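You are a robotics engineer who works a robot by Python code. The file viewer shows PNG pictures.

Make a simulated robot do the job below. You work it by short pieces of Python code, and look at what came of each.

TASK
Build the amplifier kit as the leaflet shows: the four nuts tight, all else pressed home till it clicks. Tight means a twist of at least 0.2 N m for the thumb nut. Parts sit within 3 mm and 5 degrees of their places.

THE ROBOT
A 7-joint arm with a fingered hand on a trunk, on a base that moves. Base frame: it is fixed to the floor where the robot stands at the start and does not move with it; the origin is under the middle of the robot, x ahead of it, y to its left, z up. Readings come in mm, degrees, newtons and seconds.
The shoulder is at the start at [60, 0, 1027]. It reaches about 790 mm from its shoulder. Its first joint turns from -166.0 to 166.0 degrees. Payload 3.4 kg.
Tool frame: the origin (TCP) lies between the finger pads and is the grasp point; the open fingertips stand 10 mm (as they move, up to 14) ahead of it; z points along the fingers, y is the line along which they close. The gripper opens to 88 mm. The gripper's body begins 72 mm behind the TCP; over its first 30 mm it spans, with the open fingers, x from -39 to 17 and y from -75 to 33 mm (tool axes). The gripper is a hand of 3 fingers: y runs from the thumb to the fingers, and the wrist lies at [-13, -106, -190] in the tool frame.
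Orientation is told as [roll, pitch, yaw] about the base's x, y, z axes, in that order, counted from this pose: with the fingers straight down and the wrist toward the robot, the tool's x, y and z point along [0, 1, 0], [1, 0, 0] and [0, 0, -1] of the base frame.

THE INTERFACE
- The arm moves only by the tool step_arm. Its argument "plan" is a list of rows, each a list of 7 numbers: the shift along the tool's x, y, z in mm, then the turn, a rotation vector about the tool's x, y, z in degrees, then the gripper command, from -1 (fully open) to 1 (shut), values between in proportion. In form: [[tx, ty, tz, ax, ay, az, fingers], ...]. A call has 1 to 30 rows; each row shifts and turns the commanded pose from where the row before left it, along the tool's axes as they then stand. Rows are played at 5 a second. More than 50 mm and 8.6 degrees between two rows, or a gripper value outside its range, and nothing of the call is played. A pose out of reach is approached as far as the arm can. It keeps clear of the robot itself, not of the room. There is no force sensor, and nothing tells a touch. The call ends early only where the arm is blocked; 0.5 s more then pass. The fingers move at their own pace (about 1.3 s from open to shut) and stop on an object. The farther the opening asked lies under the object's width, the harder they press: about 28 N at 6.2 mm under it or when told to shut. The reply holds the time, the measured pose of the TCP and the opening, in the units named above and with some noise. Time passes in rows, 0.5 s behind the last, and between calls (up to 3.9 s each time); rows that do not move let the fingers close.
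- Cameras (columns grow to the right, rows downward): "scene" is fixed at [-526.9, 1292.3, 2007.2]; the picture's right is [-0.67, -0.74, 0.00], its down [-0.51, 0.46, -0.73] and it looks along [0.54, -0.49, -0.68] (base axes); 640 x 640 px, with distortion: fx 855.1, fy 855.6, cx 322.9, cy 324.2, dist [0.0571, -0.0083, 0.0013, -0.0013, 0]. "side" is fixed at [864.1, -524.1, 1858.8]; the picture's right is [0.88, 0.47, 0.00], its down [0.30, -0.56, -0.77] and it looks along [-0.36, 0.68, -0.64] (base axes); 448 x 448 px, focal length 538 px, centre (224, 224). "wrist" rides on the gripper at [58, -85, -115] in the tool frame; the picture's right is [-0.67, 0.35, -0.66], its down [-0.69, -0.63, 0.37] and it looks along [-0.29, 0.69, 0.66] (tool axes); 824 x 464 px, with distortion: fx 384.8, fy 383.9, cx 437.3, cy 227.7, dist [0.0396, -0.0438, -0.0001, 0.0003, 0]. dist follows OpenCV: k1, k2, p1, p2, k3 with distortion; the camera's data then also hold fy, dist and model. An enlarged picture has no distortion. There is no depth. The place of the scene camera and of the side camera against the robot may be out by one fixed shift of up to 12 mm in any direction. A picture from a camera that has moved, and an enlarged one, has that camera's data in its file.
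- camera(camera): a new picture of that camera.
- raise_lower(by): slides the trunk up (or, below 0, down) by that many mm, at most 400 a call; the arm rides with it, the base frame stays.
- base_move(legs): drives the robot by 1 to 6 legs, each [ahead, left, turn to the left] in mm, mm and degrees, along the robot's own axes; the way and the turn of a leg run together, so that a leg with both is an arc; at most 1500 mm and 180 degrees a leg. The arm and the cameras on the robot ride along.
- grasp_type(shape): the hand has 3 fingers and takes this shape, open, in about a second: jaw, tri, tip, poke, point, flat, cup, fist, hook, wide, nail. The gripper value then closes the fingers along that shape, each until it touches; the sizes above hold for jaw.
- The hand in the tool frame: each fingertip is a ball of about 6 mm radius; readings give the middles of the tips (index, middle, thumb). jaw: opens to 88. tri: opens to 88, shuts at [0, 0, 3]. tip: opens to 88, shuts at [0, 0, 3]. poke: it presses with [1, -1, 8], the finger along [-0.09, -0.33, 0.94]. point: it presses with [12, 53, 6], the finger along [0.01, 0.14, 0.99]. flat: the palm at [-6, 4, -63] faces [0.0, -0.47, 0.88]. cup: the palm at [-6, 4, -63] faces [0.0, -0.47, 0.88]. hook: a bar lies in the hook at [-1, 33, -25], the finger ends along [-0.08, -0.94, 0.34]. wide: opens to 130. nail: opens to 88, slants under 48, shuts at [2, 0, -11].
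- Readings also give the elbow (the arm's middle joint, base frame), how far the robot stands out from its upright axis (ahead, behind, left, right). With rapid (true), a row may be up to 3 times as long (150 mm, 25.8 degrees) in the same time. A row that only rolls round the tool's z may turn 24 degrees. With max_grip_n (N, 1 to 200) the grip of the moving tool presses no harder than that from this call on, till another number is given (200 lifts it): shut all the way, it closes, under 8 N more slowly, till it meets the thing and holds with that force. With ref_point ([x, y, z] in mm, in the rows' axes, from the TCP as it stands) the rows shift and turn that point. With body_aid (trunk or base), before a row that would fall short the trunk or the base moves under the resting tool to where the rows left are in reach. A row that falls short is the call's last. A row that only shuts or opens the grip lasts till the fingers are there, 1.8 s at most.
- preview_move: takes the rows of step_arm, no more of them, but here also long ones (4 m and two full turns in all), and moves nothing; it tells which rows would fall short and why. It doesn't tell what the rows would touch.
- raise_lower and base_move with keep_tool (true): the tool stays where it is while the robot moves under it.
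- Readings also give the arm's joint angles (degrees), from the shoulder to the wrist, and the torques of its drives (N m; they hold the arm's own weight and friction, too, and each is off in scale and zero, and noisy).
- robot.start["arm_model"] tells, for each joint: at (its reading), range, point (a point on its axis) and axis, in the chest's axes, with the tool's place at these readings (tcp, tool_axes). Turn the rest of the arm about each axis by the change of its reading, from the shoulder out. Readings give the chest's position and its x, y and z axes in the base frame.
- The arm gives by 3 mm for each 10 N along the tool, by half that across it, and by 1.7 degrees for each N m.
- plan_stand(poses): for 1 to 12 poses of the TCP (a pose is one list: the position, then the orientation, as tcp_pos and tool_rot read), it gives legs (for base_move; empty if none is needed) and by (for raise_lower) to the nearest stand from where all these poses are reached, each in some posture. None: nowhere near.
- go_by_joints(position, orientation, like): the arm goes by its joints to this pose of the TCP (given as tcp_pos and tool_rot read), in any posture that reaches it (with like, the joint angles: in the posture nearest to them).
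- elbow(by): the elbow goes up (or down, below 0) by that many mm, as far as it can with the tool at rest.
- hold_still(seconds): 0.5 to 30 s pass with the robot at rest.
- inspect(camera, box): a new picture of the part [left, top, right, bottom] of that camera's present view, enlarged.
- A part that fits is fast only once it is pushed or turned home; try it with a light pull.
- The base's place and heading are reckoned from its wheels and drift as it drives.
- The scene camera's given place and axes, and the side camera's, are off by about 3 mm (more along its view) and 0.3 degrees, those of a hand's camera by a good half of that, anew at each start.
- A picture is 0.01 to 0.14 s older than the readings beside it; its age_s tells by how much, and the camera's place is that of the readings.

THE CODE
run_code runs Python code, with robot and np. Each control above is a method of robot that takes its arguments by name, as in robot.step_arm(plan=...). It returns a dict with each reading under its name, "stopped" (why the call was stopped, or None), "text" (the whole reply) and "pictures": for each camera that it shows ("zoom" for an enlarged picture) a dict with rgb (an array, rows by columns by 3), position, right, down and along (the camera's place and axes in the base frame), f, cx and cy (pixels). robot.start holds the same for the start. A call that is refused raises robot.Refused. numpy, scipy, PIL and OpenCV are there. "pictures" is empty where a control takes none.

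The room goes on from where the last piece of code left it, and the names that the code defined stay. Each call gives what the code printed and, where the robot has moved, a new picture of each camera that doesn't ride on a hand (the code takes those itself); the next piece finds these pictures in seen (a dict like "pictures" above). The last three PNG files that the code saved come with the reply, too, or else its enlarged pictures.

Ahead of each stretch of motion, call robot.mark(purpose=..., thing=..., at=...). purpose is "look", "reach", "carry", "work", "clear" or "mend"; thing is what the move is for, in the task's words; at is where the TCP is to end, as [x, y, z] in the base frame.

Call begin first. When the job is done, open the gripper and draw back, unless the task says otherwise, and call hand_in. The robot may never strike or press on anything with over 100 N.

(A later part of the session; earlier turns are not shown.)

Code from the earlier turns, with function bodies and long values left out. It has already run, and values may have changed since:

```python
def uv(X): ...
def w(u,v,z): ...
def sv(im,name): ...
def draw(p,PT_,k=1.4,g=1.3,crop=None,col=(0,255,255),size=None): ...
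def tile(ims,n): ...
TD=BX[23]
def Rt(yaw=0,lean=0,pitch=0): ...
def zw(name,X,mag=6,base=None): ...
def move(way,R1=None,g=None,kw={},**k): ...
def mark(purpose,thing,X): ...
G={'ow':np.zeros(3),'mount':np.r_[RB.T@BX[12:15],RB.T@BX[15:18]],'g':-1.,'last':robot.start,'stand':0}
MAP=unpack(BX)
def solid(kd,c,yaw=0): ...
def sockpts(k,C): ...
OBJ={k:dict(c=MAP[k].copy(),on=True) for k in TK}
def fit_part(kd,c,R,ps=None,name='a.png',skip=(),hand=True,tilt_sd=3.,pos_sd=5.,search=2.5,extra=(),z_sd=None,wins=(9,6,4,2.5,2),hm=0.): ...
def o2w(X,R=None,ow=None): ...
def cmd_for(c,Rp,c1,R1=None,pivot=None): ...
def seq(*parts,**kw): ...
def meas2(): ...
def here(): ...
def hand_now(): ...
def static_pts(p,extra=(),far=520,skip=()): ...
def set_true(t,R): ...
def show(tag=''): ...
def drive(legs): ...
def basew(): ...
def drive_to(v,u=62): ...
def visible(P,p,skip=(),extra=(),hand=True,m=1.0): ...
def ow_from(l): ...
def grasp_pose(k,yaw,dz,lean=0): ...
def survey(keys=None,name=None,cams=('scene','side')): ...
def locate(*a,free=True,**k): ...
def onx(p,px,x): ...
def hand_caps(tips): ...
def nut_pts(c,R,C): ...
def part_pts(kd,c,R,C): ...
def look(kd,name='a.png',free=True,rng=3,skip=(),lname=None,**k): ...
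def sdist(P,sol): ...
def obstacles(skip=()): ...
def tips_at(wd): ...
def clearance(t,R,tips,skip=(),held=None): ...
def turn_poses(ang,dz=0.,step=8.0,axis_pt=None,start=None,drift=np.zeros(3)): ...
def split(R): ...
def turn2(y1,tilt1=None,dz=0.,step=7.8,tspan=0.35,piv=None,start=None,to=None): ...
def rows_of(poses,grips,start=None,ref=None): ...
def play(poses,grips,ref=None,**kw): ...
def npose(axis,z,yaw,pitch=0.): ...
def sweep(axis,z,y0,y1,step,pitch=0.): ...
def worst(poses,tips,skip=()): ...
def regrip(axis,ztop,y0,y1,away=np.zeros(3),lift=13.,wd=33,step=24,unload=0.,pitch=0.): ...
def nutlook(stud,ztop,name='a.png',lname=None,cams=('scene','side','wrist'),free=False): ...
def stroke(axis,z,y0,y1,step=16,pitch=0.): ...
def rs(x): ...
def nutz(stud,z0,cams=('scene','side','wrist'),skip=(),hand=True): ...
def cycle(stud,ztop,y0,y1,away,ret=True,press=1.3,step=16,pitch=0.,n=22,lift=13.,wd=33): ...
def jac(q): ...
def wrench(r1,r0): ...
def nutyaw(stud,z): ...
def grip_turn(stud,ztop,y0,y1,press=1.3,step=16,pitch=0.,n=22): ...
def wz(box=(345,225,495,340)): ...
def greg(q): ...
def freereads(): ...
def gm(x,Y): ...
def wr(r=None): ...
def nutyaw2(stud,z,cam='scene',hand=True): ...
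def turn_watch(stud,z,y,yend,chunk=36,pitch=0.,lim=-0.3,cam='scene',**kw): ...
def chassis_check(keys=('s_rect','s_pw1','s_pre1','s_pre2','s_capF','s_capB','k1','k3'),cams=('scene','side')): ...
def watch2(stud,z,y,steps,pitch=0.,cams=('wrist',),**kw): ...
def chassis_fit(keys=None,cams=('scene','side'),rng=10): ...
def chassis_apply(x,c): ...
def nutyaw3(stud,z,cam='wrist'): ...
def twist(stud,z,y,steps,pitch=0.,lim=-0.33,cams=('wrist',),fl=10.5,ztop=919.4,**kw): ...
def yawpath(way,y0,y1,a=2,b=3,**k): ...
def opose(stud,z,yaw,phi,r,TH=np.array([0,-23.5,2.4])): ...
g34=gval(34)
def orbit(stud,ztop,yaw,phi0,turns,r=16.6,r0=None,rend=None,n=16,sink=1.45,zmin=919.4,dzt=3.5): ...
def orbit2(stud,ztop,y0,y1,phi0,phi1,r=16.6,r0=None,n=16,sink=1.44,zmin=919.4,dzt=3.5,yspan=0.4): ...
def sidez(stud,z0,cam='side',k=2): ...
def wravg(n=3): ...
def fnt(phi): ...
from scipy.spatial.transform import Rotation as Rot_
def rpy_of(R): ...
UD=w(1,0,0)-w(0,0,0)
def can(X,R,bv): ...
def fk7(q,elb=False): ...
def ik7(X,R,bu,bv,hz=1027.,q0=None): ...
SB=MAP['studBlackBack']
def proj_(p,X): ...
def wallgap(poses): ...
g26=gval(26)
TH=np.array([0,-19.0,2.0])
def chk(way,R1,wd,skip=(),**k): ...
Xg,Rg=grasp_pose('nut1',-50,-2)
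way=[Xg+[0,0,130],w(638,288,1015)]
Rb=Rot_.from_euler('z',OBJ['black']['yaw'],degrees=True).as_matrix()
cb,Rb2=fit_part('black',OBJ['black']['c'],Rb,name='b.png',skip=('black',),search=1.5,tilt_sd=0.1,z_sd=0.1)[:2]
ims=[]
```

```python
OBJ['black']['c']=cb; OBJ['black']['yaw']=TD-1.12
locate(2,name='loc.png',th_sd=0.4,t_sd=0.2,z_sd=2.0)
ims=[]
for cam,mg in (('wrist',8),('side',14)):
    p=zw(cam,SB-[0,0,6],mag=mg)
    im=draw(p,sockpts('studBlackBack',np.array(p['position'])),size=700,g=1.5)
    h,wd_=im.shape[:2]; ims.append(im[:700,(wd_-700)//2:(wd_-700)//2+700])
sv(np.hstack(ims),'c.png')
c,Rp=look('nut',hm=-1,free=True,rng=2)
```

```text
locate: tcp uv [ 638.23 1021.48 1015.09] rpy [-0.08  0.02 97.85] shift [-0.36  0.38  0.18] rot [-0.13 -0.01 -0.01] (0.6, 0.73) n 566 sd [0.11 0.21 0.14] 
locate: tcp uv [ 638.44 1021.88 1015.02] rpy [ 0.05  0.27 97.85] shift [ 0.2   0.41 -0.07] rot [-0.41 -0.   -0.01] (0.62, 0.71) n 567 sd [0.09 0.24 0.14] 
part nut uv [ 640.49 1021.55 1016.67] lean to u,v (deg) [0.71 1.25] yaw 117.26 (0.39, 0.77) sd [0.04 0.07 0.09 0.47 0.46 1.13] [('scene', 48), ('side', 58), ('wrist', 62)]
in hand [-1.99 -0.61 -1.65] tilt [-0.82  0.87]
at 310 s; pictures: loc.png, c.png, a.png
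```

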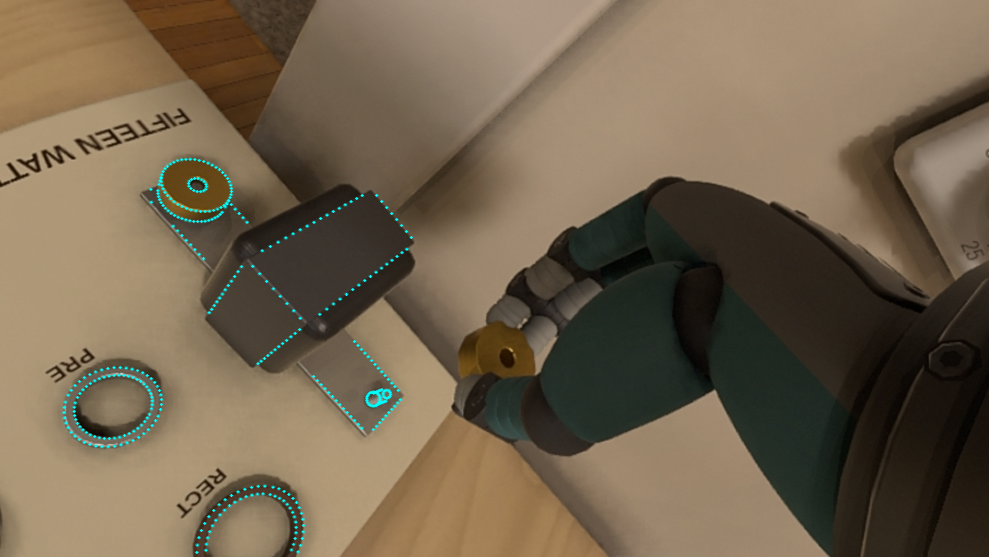

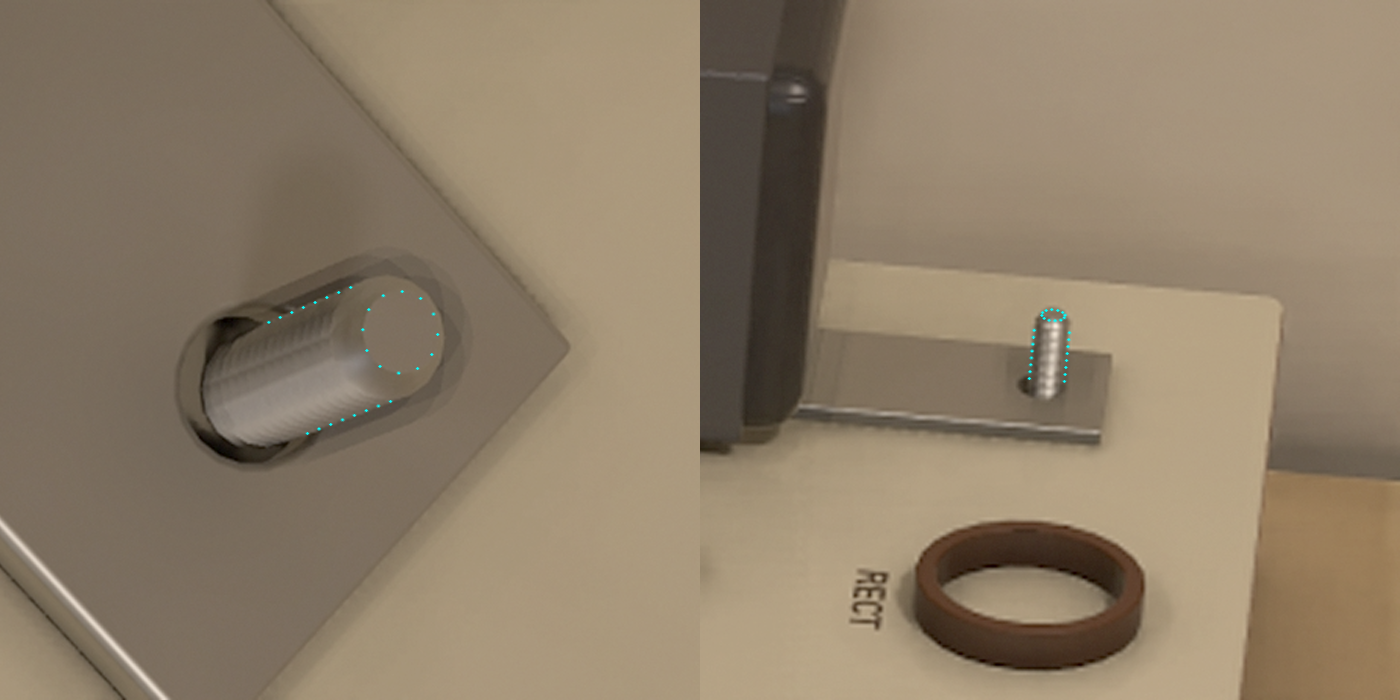

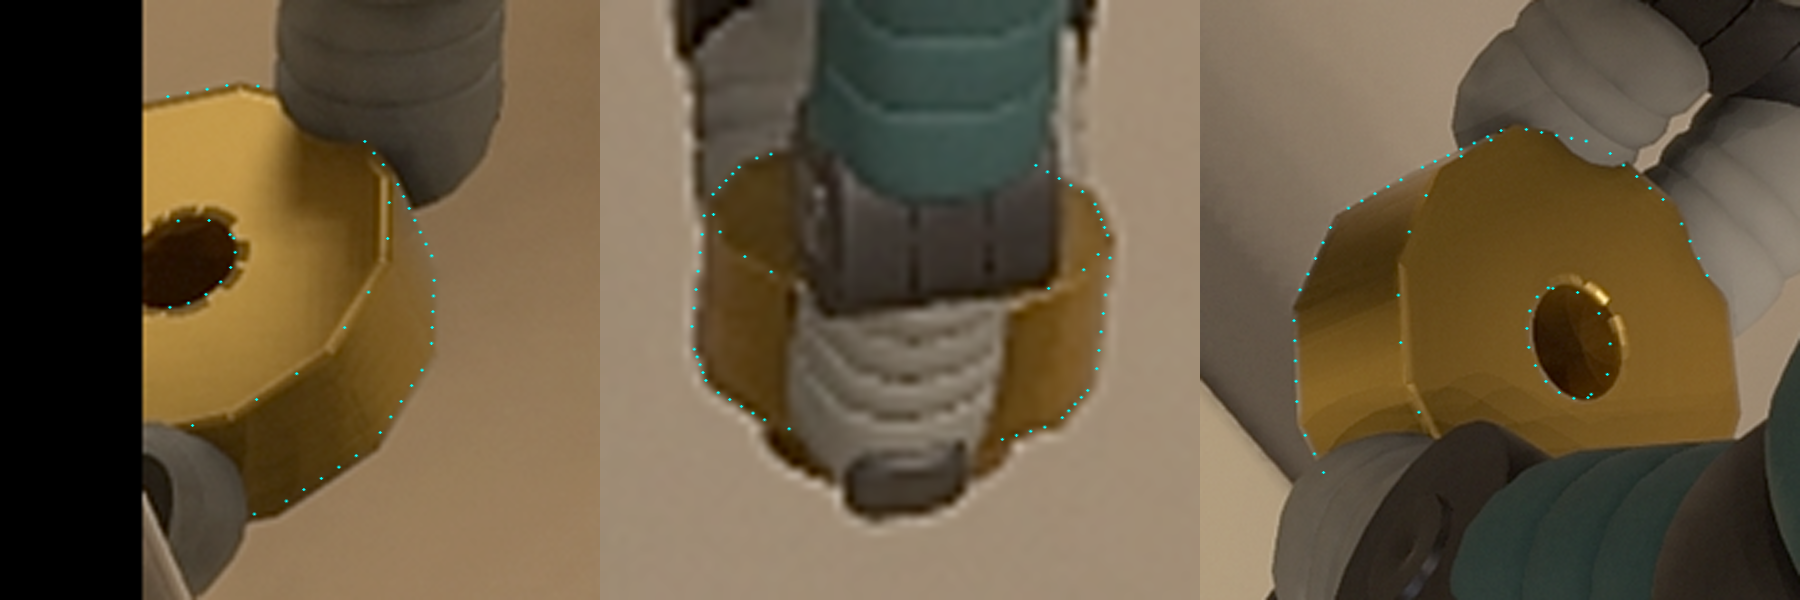

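```python
def half_tilt(Rp,f=0.5):
    z=Rp[:,2]; ax=np.cross(z,[0,0,1.]); return Rot_.from_rotvec(ax*(1-f)).as_matrix()@Rp
Rh_=half_tilt(Rp,0.5)
X,R=cmd_for(c,Rh_,np.r_[SB[:2],935.5])
print(clearance(X,R,tips_at(19)), clearance(X-[0,0,14],R,tips_at(19)))
move([X+[0,0,45],X],R,rad=20)
c,Rp=look('nut',hm=-1,free=True,rng=4,lname='loc.png')
```

```text
(17.0, 'black', 5) (16.2, 'black', 5)
locate: tcp uv [ 639.88 1031.29  933.26] rpy [-0.26 -0.8  98.07] shift [ 0.13 -0.92 -0.  ] rot [-0.16  0.28  0.2 ] (0.45, 0.72) n 432 sd [0.04 0.05 0.08] 
part nut uv [ 642.23 1031.2   935.02] lean to u,v (deg) [1.34 0.29] yaw 117.85 (0.34, 0.81) sd [0.04 0.08 0.1  0.7  0.59 1.17] [('scene', 25), ('side', 59), ('wrist', 60)]
in hand [-2.32 -0.39 -1.76] tilt [-1.63  0.9 ]
at 312 s; pictures: scene, side, loc.png, a.png
```

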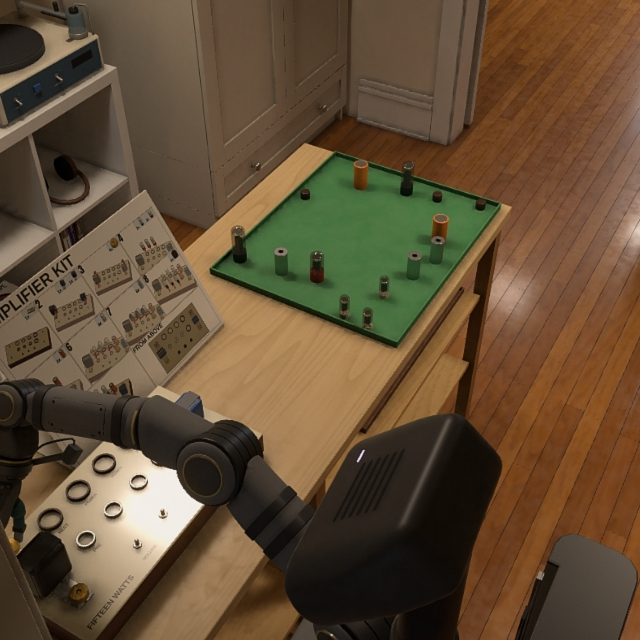

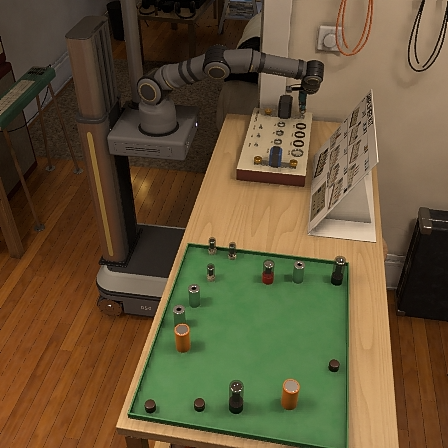

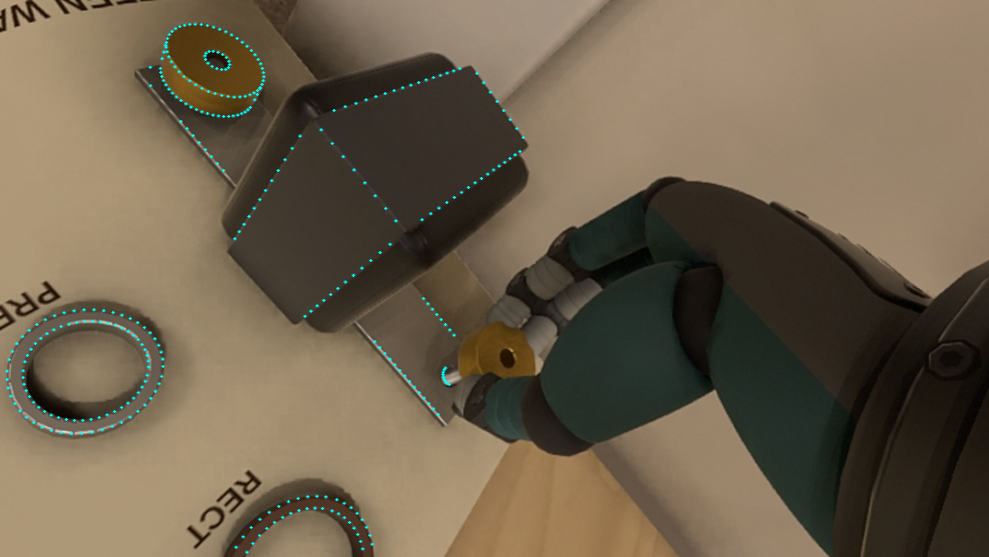

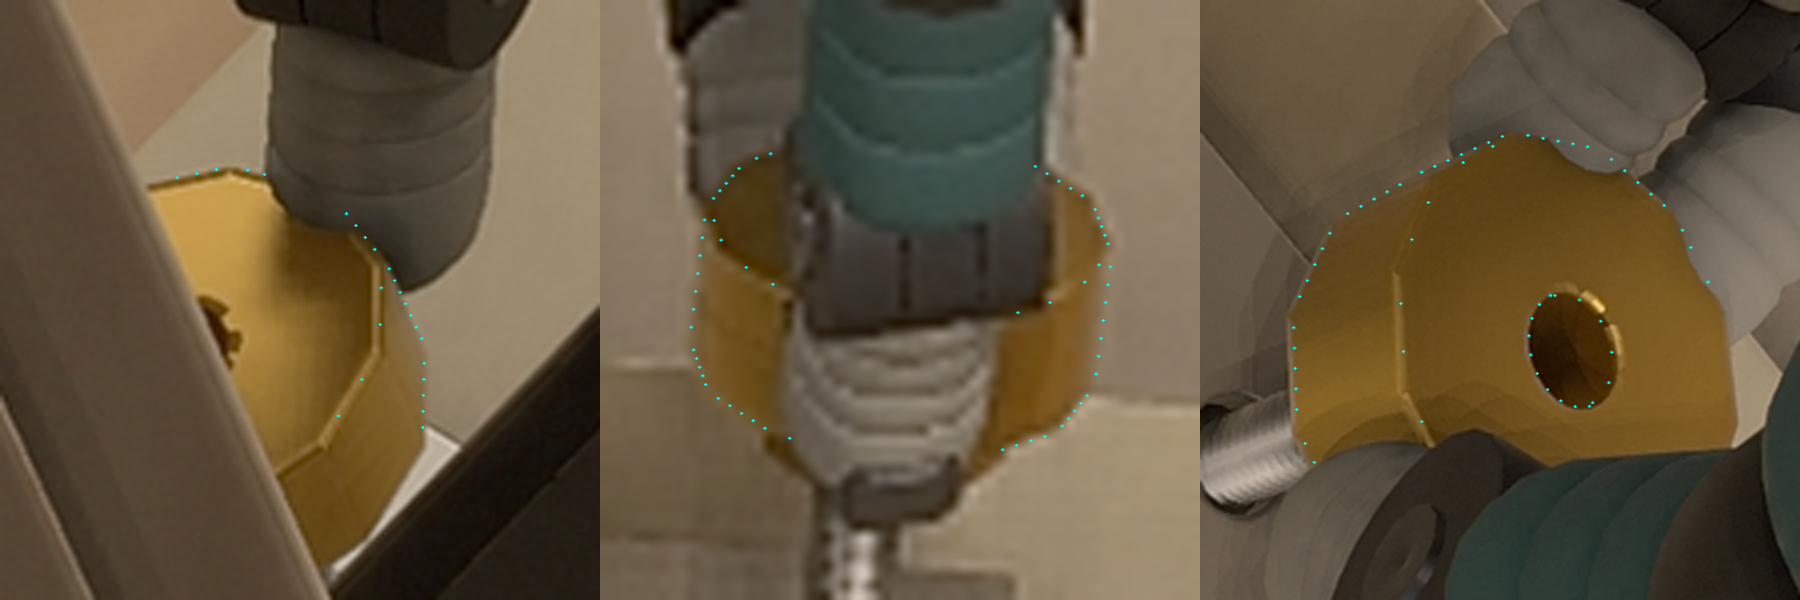

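```python
W0=wr()*np.array([1,1,1,0,0,0]); print(W0)
X1,R1=cmd_for(c,half_tilt(Rp,0.6),np.r_[SB[:2],933.2])
X2=X1-[0,0,11.2]
move([X1,X2],R1,v=4,rad=0.8,rspan=(0,0.2))
print(wr()-W0)
c,Rp=look('nut',hm=-1,free=False)
for yaw in (70,80,90,100):
    print(yaw,worst([opose(SB,916,yaw,ph,13.5,TH) for ph in range(0,360,15)],tips_at(26)),[ik7(*o2w(*opose(SB,916,yaw,ph,10,TH)),66,935)[0][3] for ph in (0,90)])
```

```text
[ 0.11 -0.11  0.01  0.   -0.    0.  ]
[-2.05 -0.54 -1.47  0.01  0.01  0.03]
locate: tcp uv [ 638.47 1031.61  921.26] rpy [-0.93 -0.4  98.1 ] shift [ 0.02  0.19 -0.49] rot [-0.32  0.23  0.22] (0.44, 0.77) n 407 sd [0.04 0.04 0.07] ('true-cmd', array([-0.02,  0.24,  1.06]))
part nut uv [ 640.98 1031.3   923.4 ] lean to u,v (deg) [1.21 0.88] yaw 116.99 (0.34, 0.87) sd [0.04 0.08 0.09 0.48 0.56 1.15] [('scene', 12), ('side', 58), ('wrist', 57)]
in hand [-2.48 -0.65 -2.1 ] tilt [-2.25  1.1 ]
70 (3.7, 'black', 11, 70) [np.float64(68.0), np.float64(72.0)]
80 (5.3, 'black', 11, 80) [np.float64(61.0), np.float64(66.0)]
90 (7.1, 'black', 11, 90) [np.float64(53.0), np.float64(58.0)]
100 (8.9, 'black', 11, 100) [np.float64(42.0), np.float64(49.0)]
at 313 s; pictures: scene, side, a.png
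```

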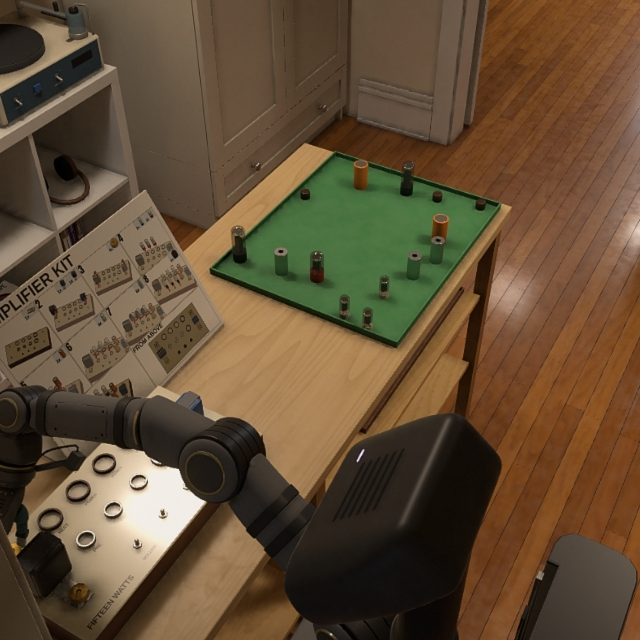

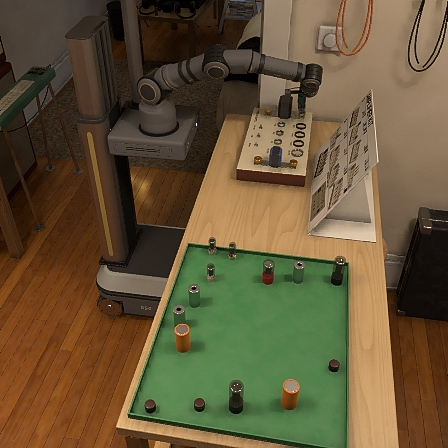

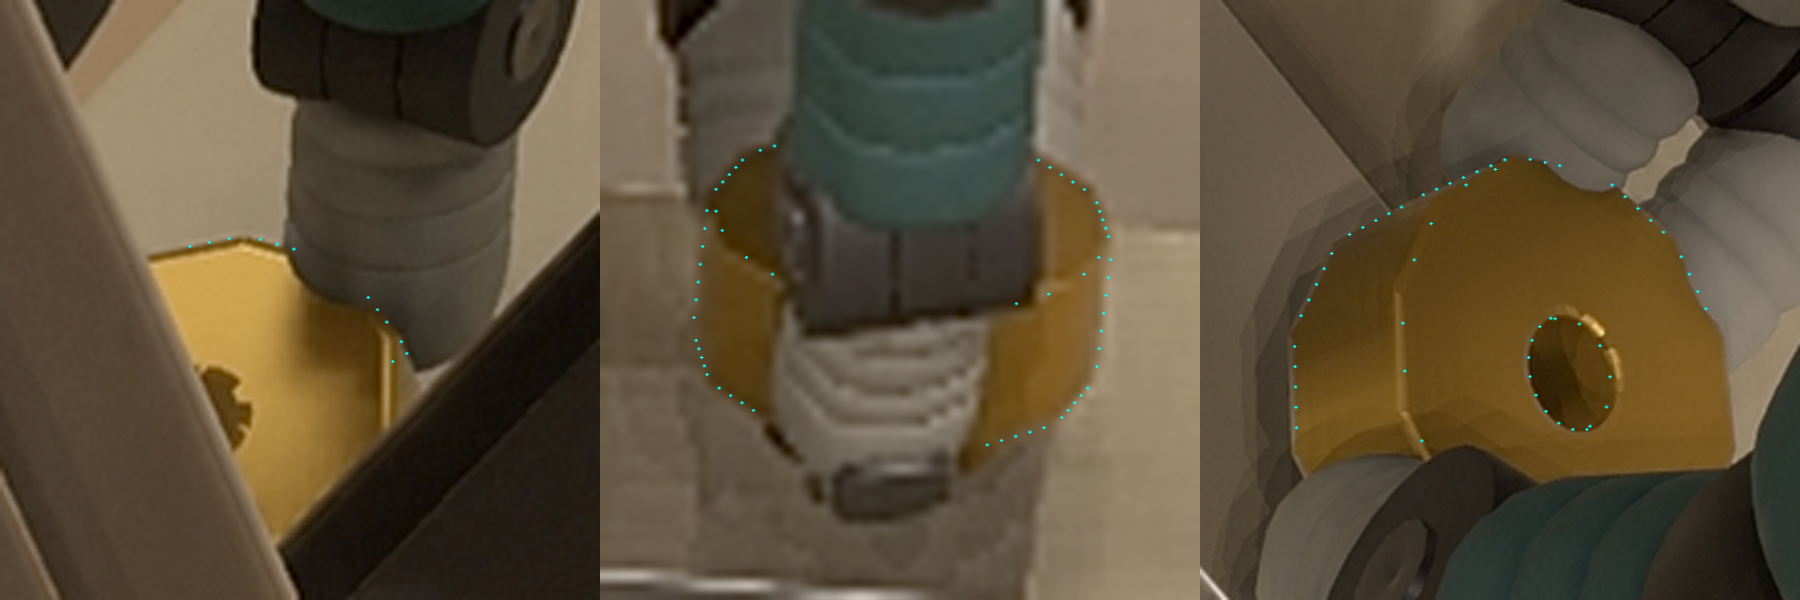

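```python
mark('work','thumb nut',np.r_[SB[:2],918.0])
P1=turn2(66,None,-0.6)
Pm=[opose(SB,919.7,66,-114,18.5,TH),opose(SB,919.7,77,-105,18.5,TH),opose(SB,919.7,88,-96,17.5,TH)]
P2=orbit2(SB,923.2,88,104,-96,-76-1800,r=10.3,r0=17.5,dzt=3.2,sink=0.85,n=15,yspan=0.06)
print(worst(P2,tips_at(26)))
PP=P1+Pm+P2+[npose(SB,916.0,104)]
def fixrot(P,lim=8.0):
    out=[];prev_=G['cmd']
    for t,R in P:
        a=np.degrees(np.linalg.norm(Rot_.from_matrix(prev_[1].T@R).as_rotvec()))
        n=int(np.ceil(a/lim-1e-6)) if a>lim else 1
        rvv=Rot_.from_matrix(prev_[1].T@R).as_rotvec()
        for i in range(1,n+1): out.append((prev_[0]+(t-prev_[0])*i/n,prev_[1]@Rot_.from_rotvec(rvv*i/n).as_matrix()))
        prev_=(t,R)
    return out
PP=fixrot(PP,8.3); print(len(P1),len(PP))
play(PP,[1.0]*len(P1)+[g26]*(len(PP)-len(P1))); show(); print(wr()-W0)
locate(3,extra=[solid('nut',np.r_[SB[:2],919.4])],free=False,name='loc.png')
c0=np.r_[SB[:2],919.7]
c,Rp=fit_part('nut',c0,np.eye(3),name='a.png',hm=-1,search=1.5,tilt_sd=0.3)[:2]
t,Rh=G['true'][1:]; print('in hand',Rh.T@(c-t))
```

```text
(10.0, 'black', 11, 88)
5 85
 t 332.1 tcp uv [ 638.89 1031.32  918.26] rpy [  0.05   0.15 103.9 ] meas-cmd [-0.95 -0.55 -0.74] [-0.16 -0.04 -0.1 ] open 24.4 tips [[5.1, 17.7, 3.8], [-9.2, 19.1, 2.7], [0.1, -18.7, 3.4]] 
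[-0.59  0.56  0.31 -0.01  0.01 -0.05]
locate: tcp uv [ 638.56 1031.48  916.67] rpy [  0.31   0.26 104.21] shift [-0.33  0.17 -1.59] rot [-0.23  0.15  0.31] (0.49, 0.69) n 392 sd [0.06 0.04 0.07] ('true-cmd', array([-1.28, -0.38, -2.33]))
part nut uv [ 640.81 1031.21  919.83] lean to u,v (deg) [-0.28 -0.74] yaw -21.67 (0.31, 0.88) sd [0.05 0.07 0.08 0.28 0.3  1.19] [('scene', 12), ('side', 54), ('wrist', 63)]
in hand [-2.1  -0.83 -3.17]
at 332 s; pictures: scene, side, loc.png, a.png
```

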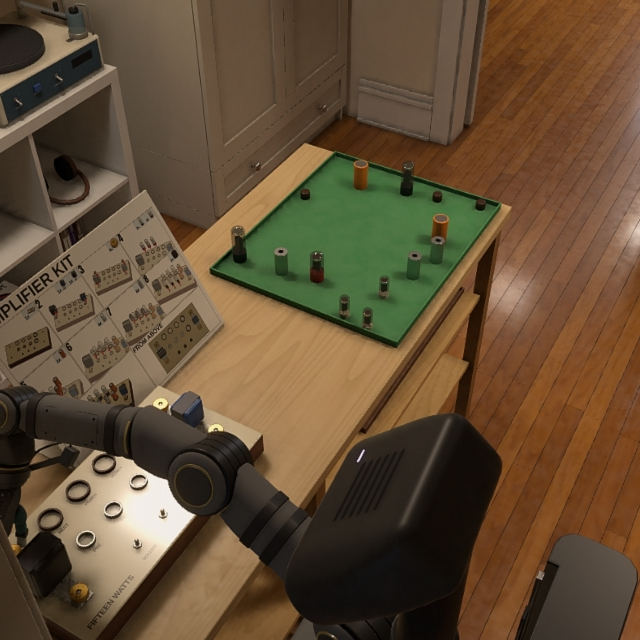

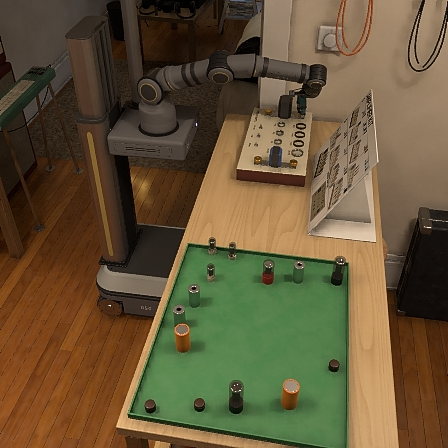

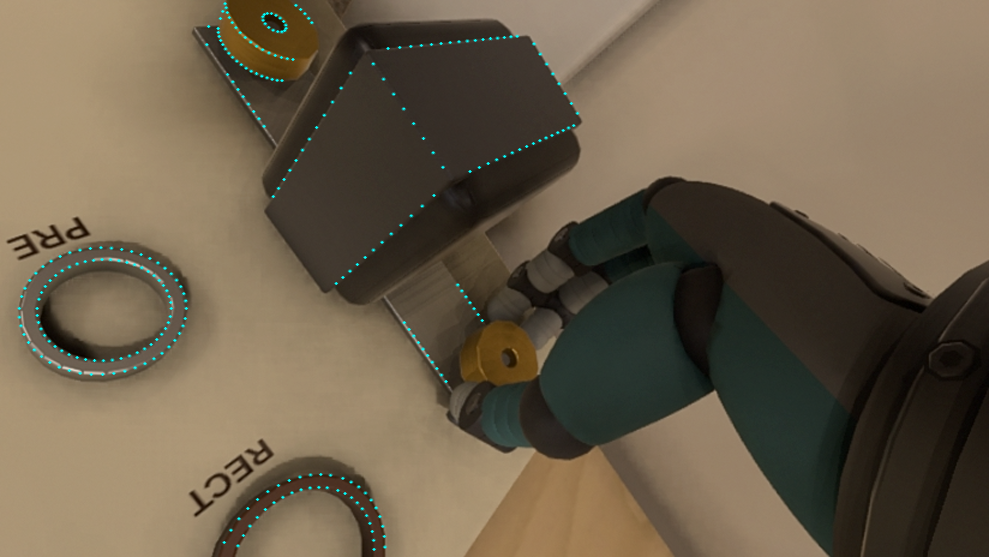

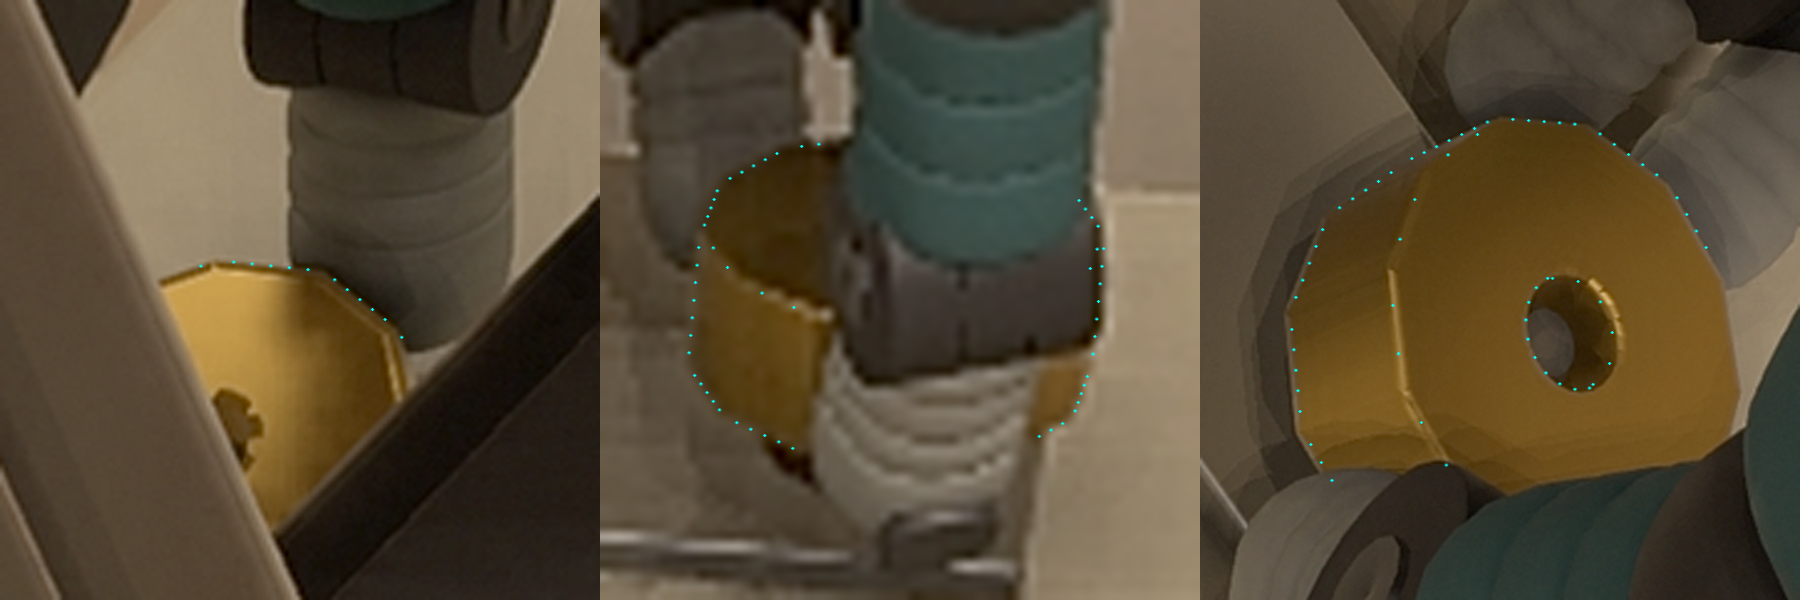

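```python
P=orbit2(SB,920.4,102,104,-76,-436,r=10.0,r0=18.5,dzt=3.2,sink=0.4,n=16,yspan=0.2)
print(worst(P,tips_at(26)))
SBc=SB+np.r_[UD[:2]*0.9,0]
P.append(npose(SBc,916.6,104))
play(P,[g26]*len(P)); show(); print(wr()-W0)
locate(3,extra=[solid('nut',np.r_[SB[:2],919.4])],free=False)
c,Rp=fit_part('nut',c0,np.eye(3),name='a.png',hm=-1,search=1.5,tilt_sd=0.3)[:2]
t,Rh=G['true'][1:]; print('in hand',Rh.T@(c-t))
```

```text
(11.1, 'black', 3, 102)
 t 336.1 tcp uv [ 642.53 1042.61  919.61] rpy [ -0.34  -0.2  104.7 ] meas-cmd [ 1.74 10.76  0.01] [ 0.36 -0.18  0.7 ] open 22.0 tips [[5.1, 17.7, 3.8], [-9.2, 19.1, 2.7], [-7.8, -13.2, 1.0]] 
[-17.11 -23.42   0.71   0.03   0.01  -0.39]
locate: tcp uv [ 643.09 1044.07  918.75] rpy [ -0.2   -0.28 104.86] shift [ 0.55  1.46 -0.86] rot [-0.01  0.16  0.16] (0.55, 0.64) n 333 sd [0.07 0.05 0.09] ('true-cmd', array([ 2.35, 12.21, -0.85]))
part nut uv [ 640.56 1030.68  919.75] lean to u,v (deg) [0.15 0.84] yaw -21.53 (0.49, 0.71) sd [0.04 0.07 0.12 0.59 0.33 0.95] [('scene', 13), ('side', 78), ('wrist', 81)]
in hand [  5.87 -12.29  -1.08]
at 336 s; pictures: scene, side, loc.png, a.png
```

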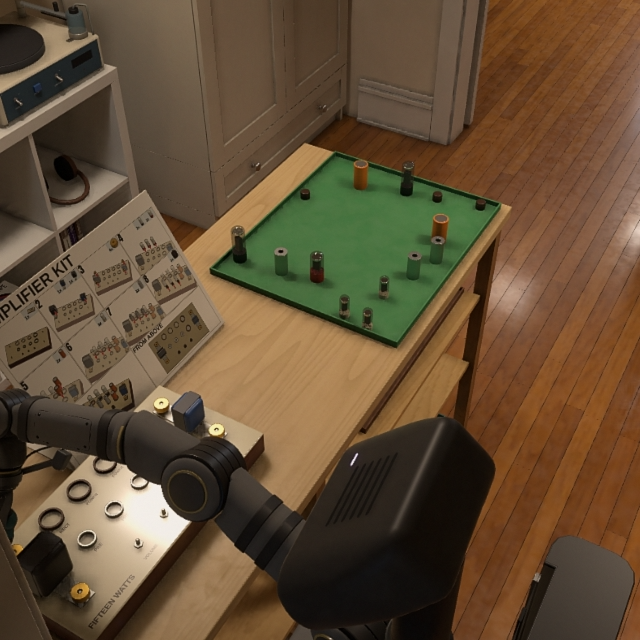

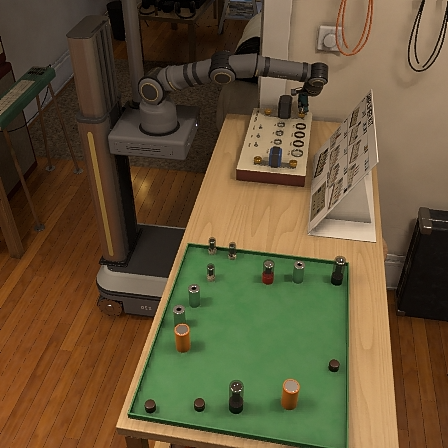

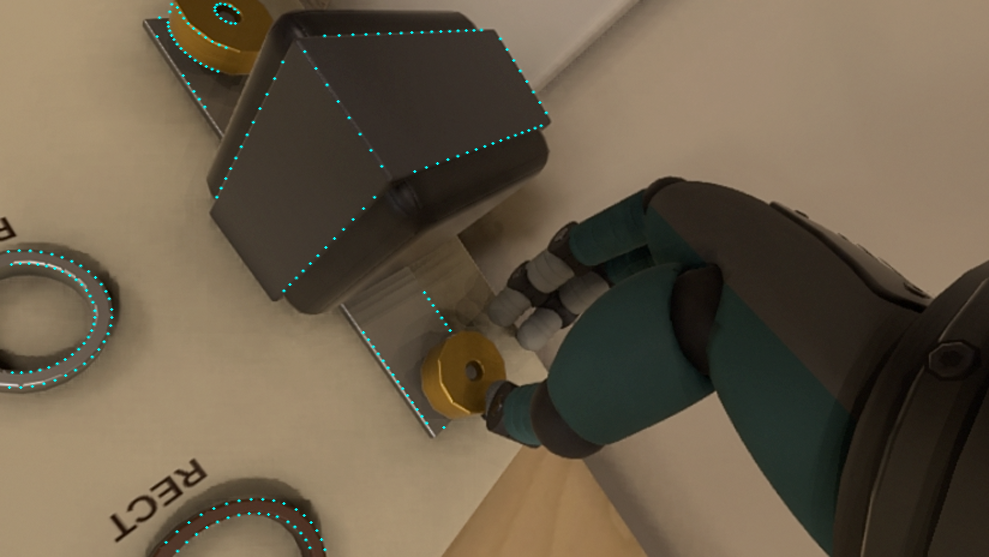

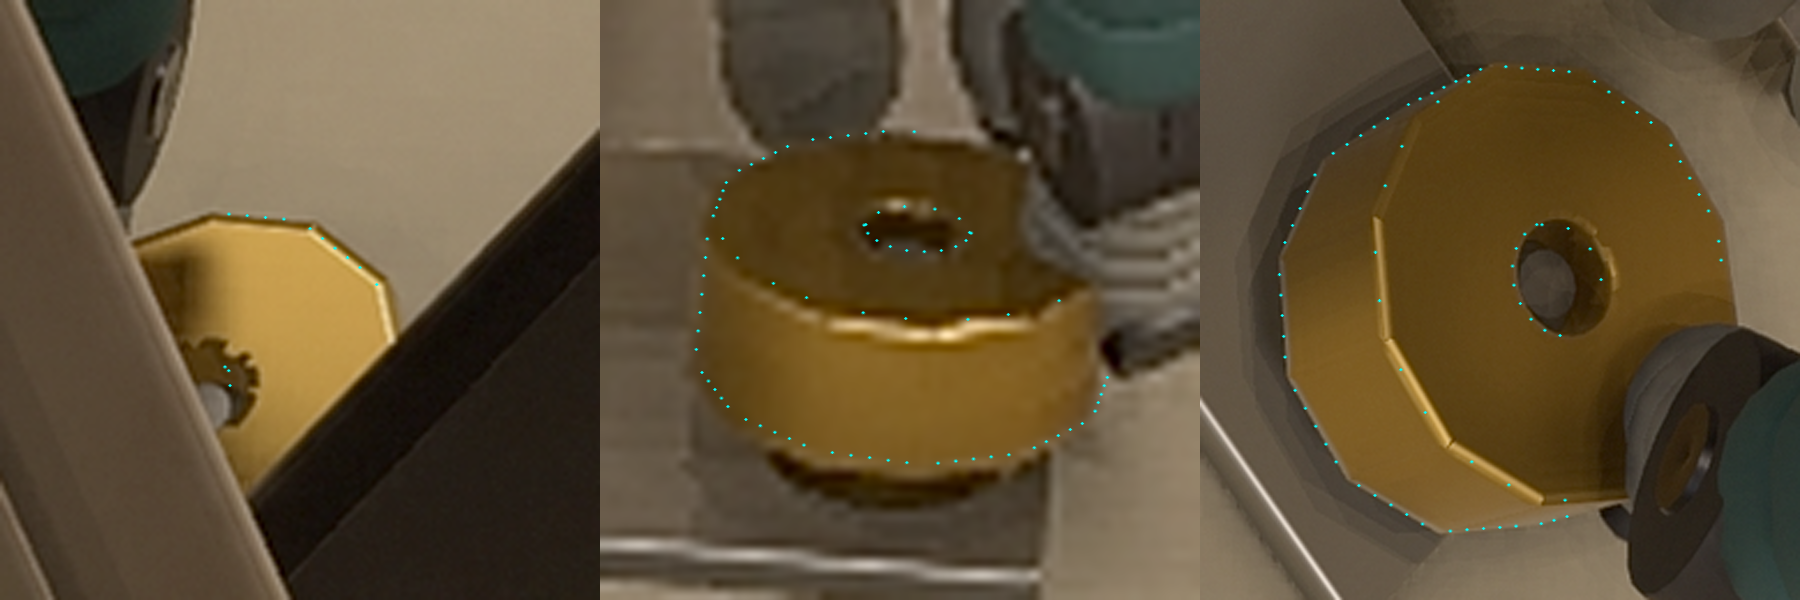

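```python
print(G['last']['text'][:200], G['last']['robot x, y, heading'], G['last']['chest position'])
mark('mend','thumb nut',w(655,1046,920))
t0,R0=here()
move([w(644,1043,919.6),w(655,1045,919.6)],R0,g=g26,v=8,rad=3); show(); print(wr()-W0)
print(G['last']['robot x, y, heading'], G['last']['chest position'])
x_,c_=chassis_fit(rng=4)
```

```text
time: 336.1
tcp_pos: [283.2, 1196.5, 917.5]
tool_rot: [-0.4, -0.2, 123.5]
gripper_width: 22.0
shape: jaw
fingertips: [[5.1, 17.7, 3.8], [-9.2, 19.1, 2.7], [-7.8, -13.2, 1.0]]
joint angles: [11.0, 62.2 [-227.4, 909.1, 18.9] [-225.8, 911.5, 1029.1]
 t 337.5 tcp uv [ 653.93 1044.16  918.17] rpy [ -0.37  -0.15 104.58] meas-cmd [-1.06 -0.84 -1.43] [-0.01 -0.21 -0.28] open 31.0 tips [[4.7, 19.1, 3.8], [-9.2, 19.1, 2.7], [3.4, -25.6, 3.2]] 
[-0.24 -0.07  0.1  -0.   -0.   -0.06]
[-227.5, 908.6, 18.9] [-227.7, 906.1, 1027.6]
chassis shift u,v,yaw [-2.84 -3.66  0.11] (0.47, 0.7)
at 337 s; pictures: scene, side, ch.png
```

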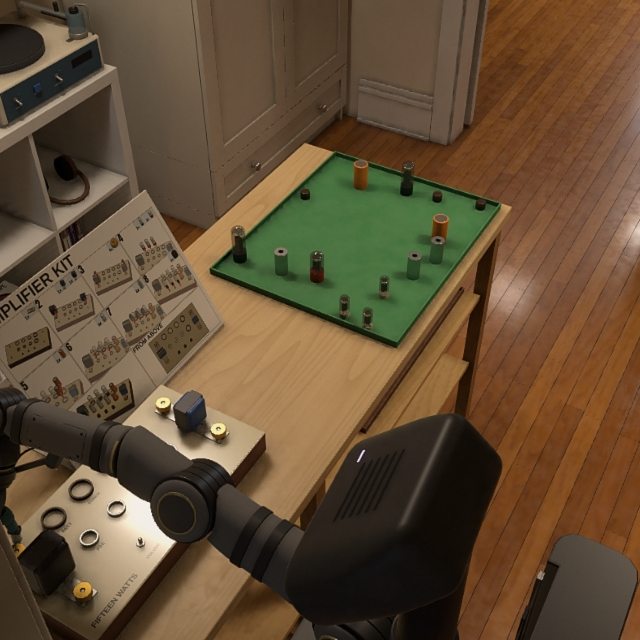

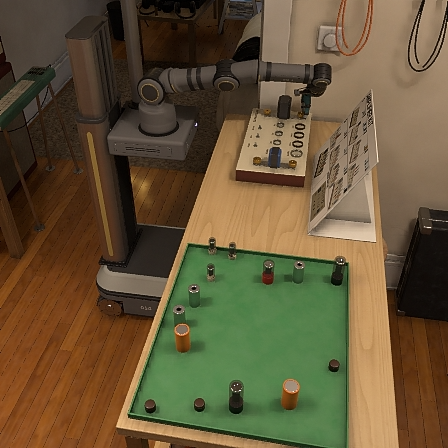

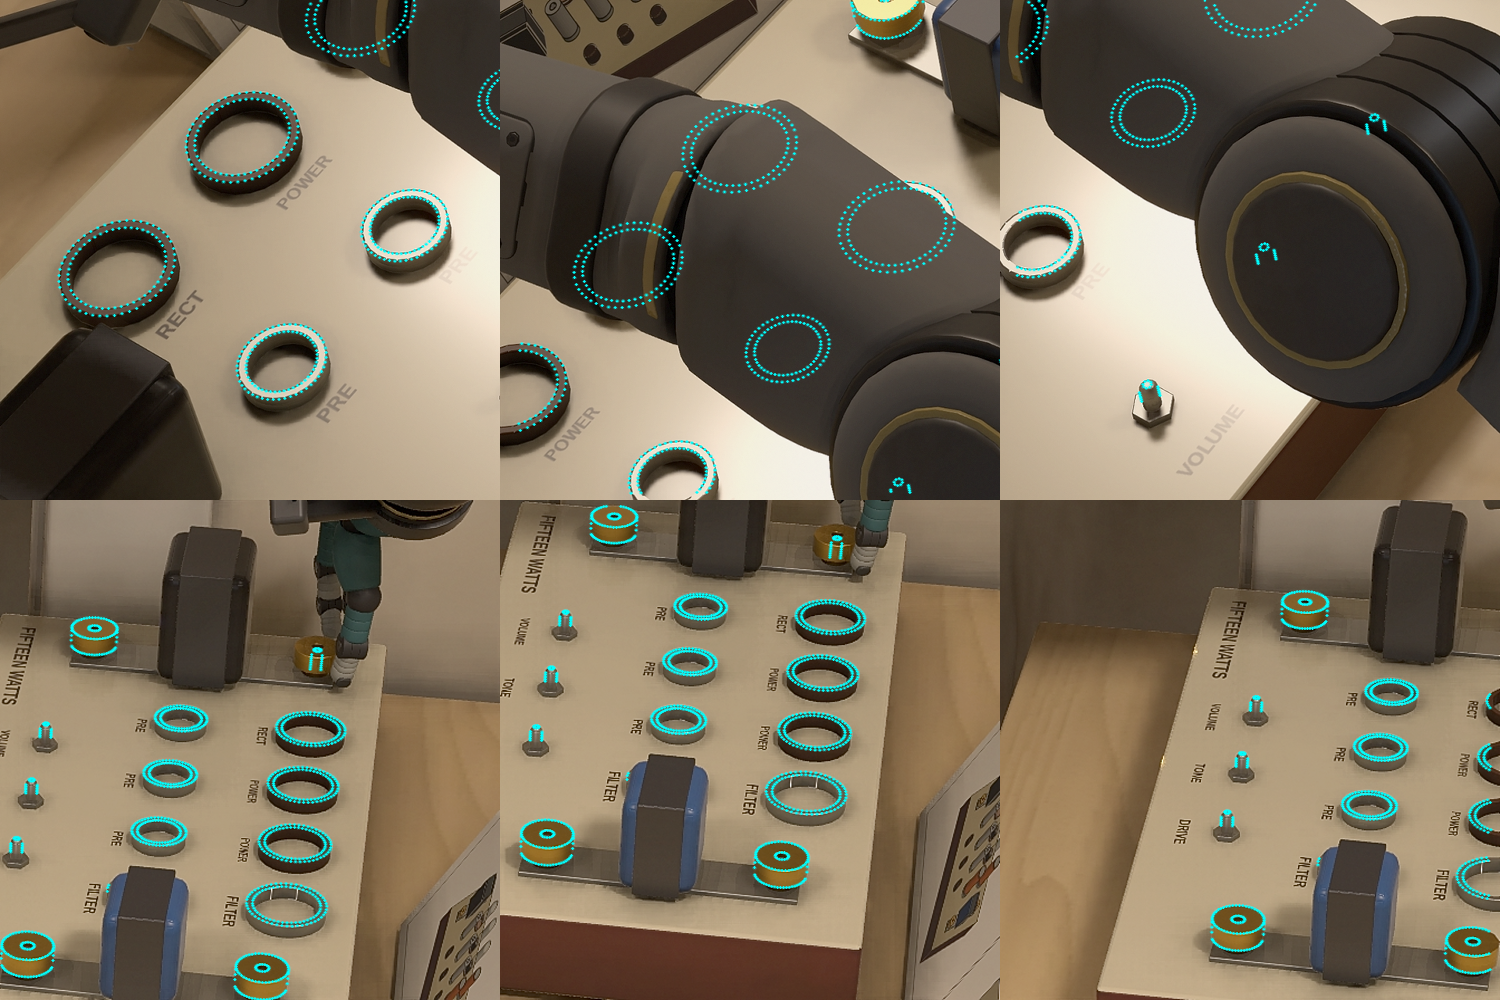

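```python
chassis_apply(x_,c_)
x_,c_=chassis_fit(rng=0); chassis_apply(x_,c_)
SB=MAP['studBlackBack']; SK=MAP['studBlackFront']; SF=MAP['studBlueFront']
print(uv(SB),uv(SK),{k:np.round(uv(OBJ[k]['c']),1) for k in ('black','blue','nutKF','nutBF','nutBB')})
locate(4,extra=[solid('nut',np.r_[SB[:2],919.4])],free=True,name='loc.png')
c0=np.r_[SB[:2],919.5]
c,Rp=fit_part('nut',c0,np.eye(3),name='a.png',hm=-1,search=1.5,tilt_sd=0.3)[:2]
show()
```

```text
chassis shift u,v,yaw [ 0.03 -0.26  0.01] (0.45, 0.72)
[ 637.72 1027.5   917.32] [ 513.72 1028.7   917.32] {'black': array([ 575.1, 1027.9,  904.9]), 'blue': array([571.5, 698.6, 905.1]), 'nutKF': array([ 513.7, 1028.7,  919.4]), 'nutBF': array([515.5, 698.7, 919.4]), 'nutBB': array([629.5, 697.6, 919.4])}
locate: tcp uv [ 653.93 1044.29  917.53] rpy [ -0.62   0.04 104.51] shift [-0.01  0.13 -0.64] rot [-0.02 -0.31 -0.07] (0.56, 0.65) n 236 sd [0.1  0.05 0.11] 
part nut uv [ 637.82 1027.4   919.75] lean to u,v (deg) [-1.63 -0.45] yaw -24.5 (0.51, 0.78) sd [0.04 0.07 0.1  0.24 0.29 1.05] [('scene', 26), ('side', 102), ('wrist', 100)]
 t 337.5 tcp uv [ 653.93 1044.29  917.53] rpy [ -0.62   0.04 104.51] meas-cmd [0. 0. 0.] [-0.01 -0.15 -0.2 ] open 31.0 tips [[4.7, 19.1, 3.8], [-9.2, 19.1, 2.7], [3.4, -25.6, 3.2]]
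at 337 s; pictures: ch.png, loc.png, a.png
```

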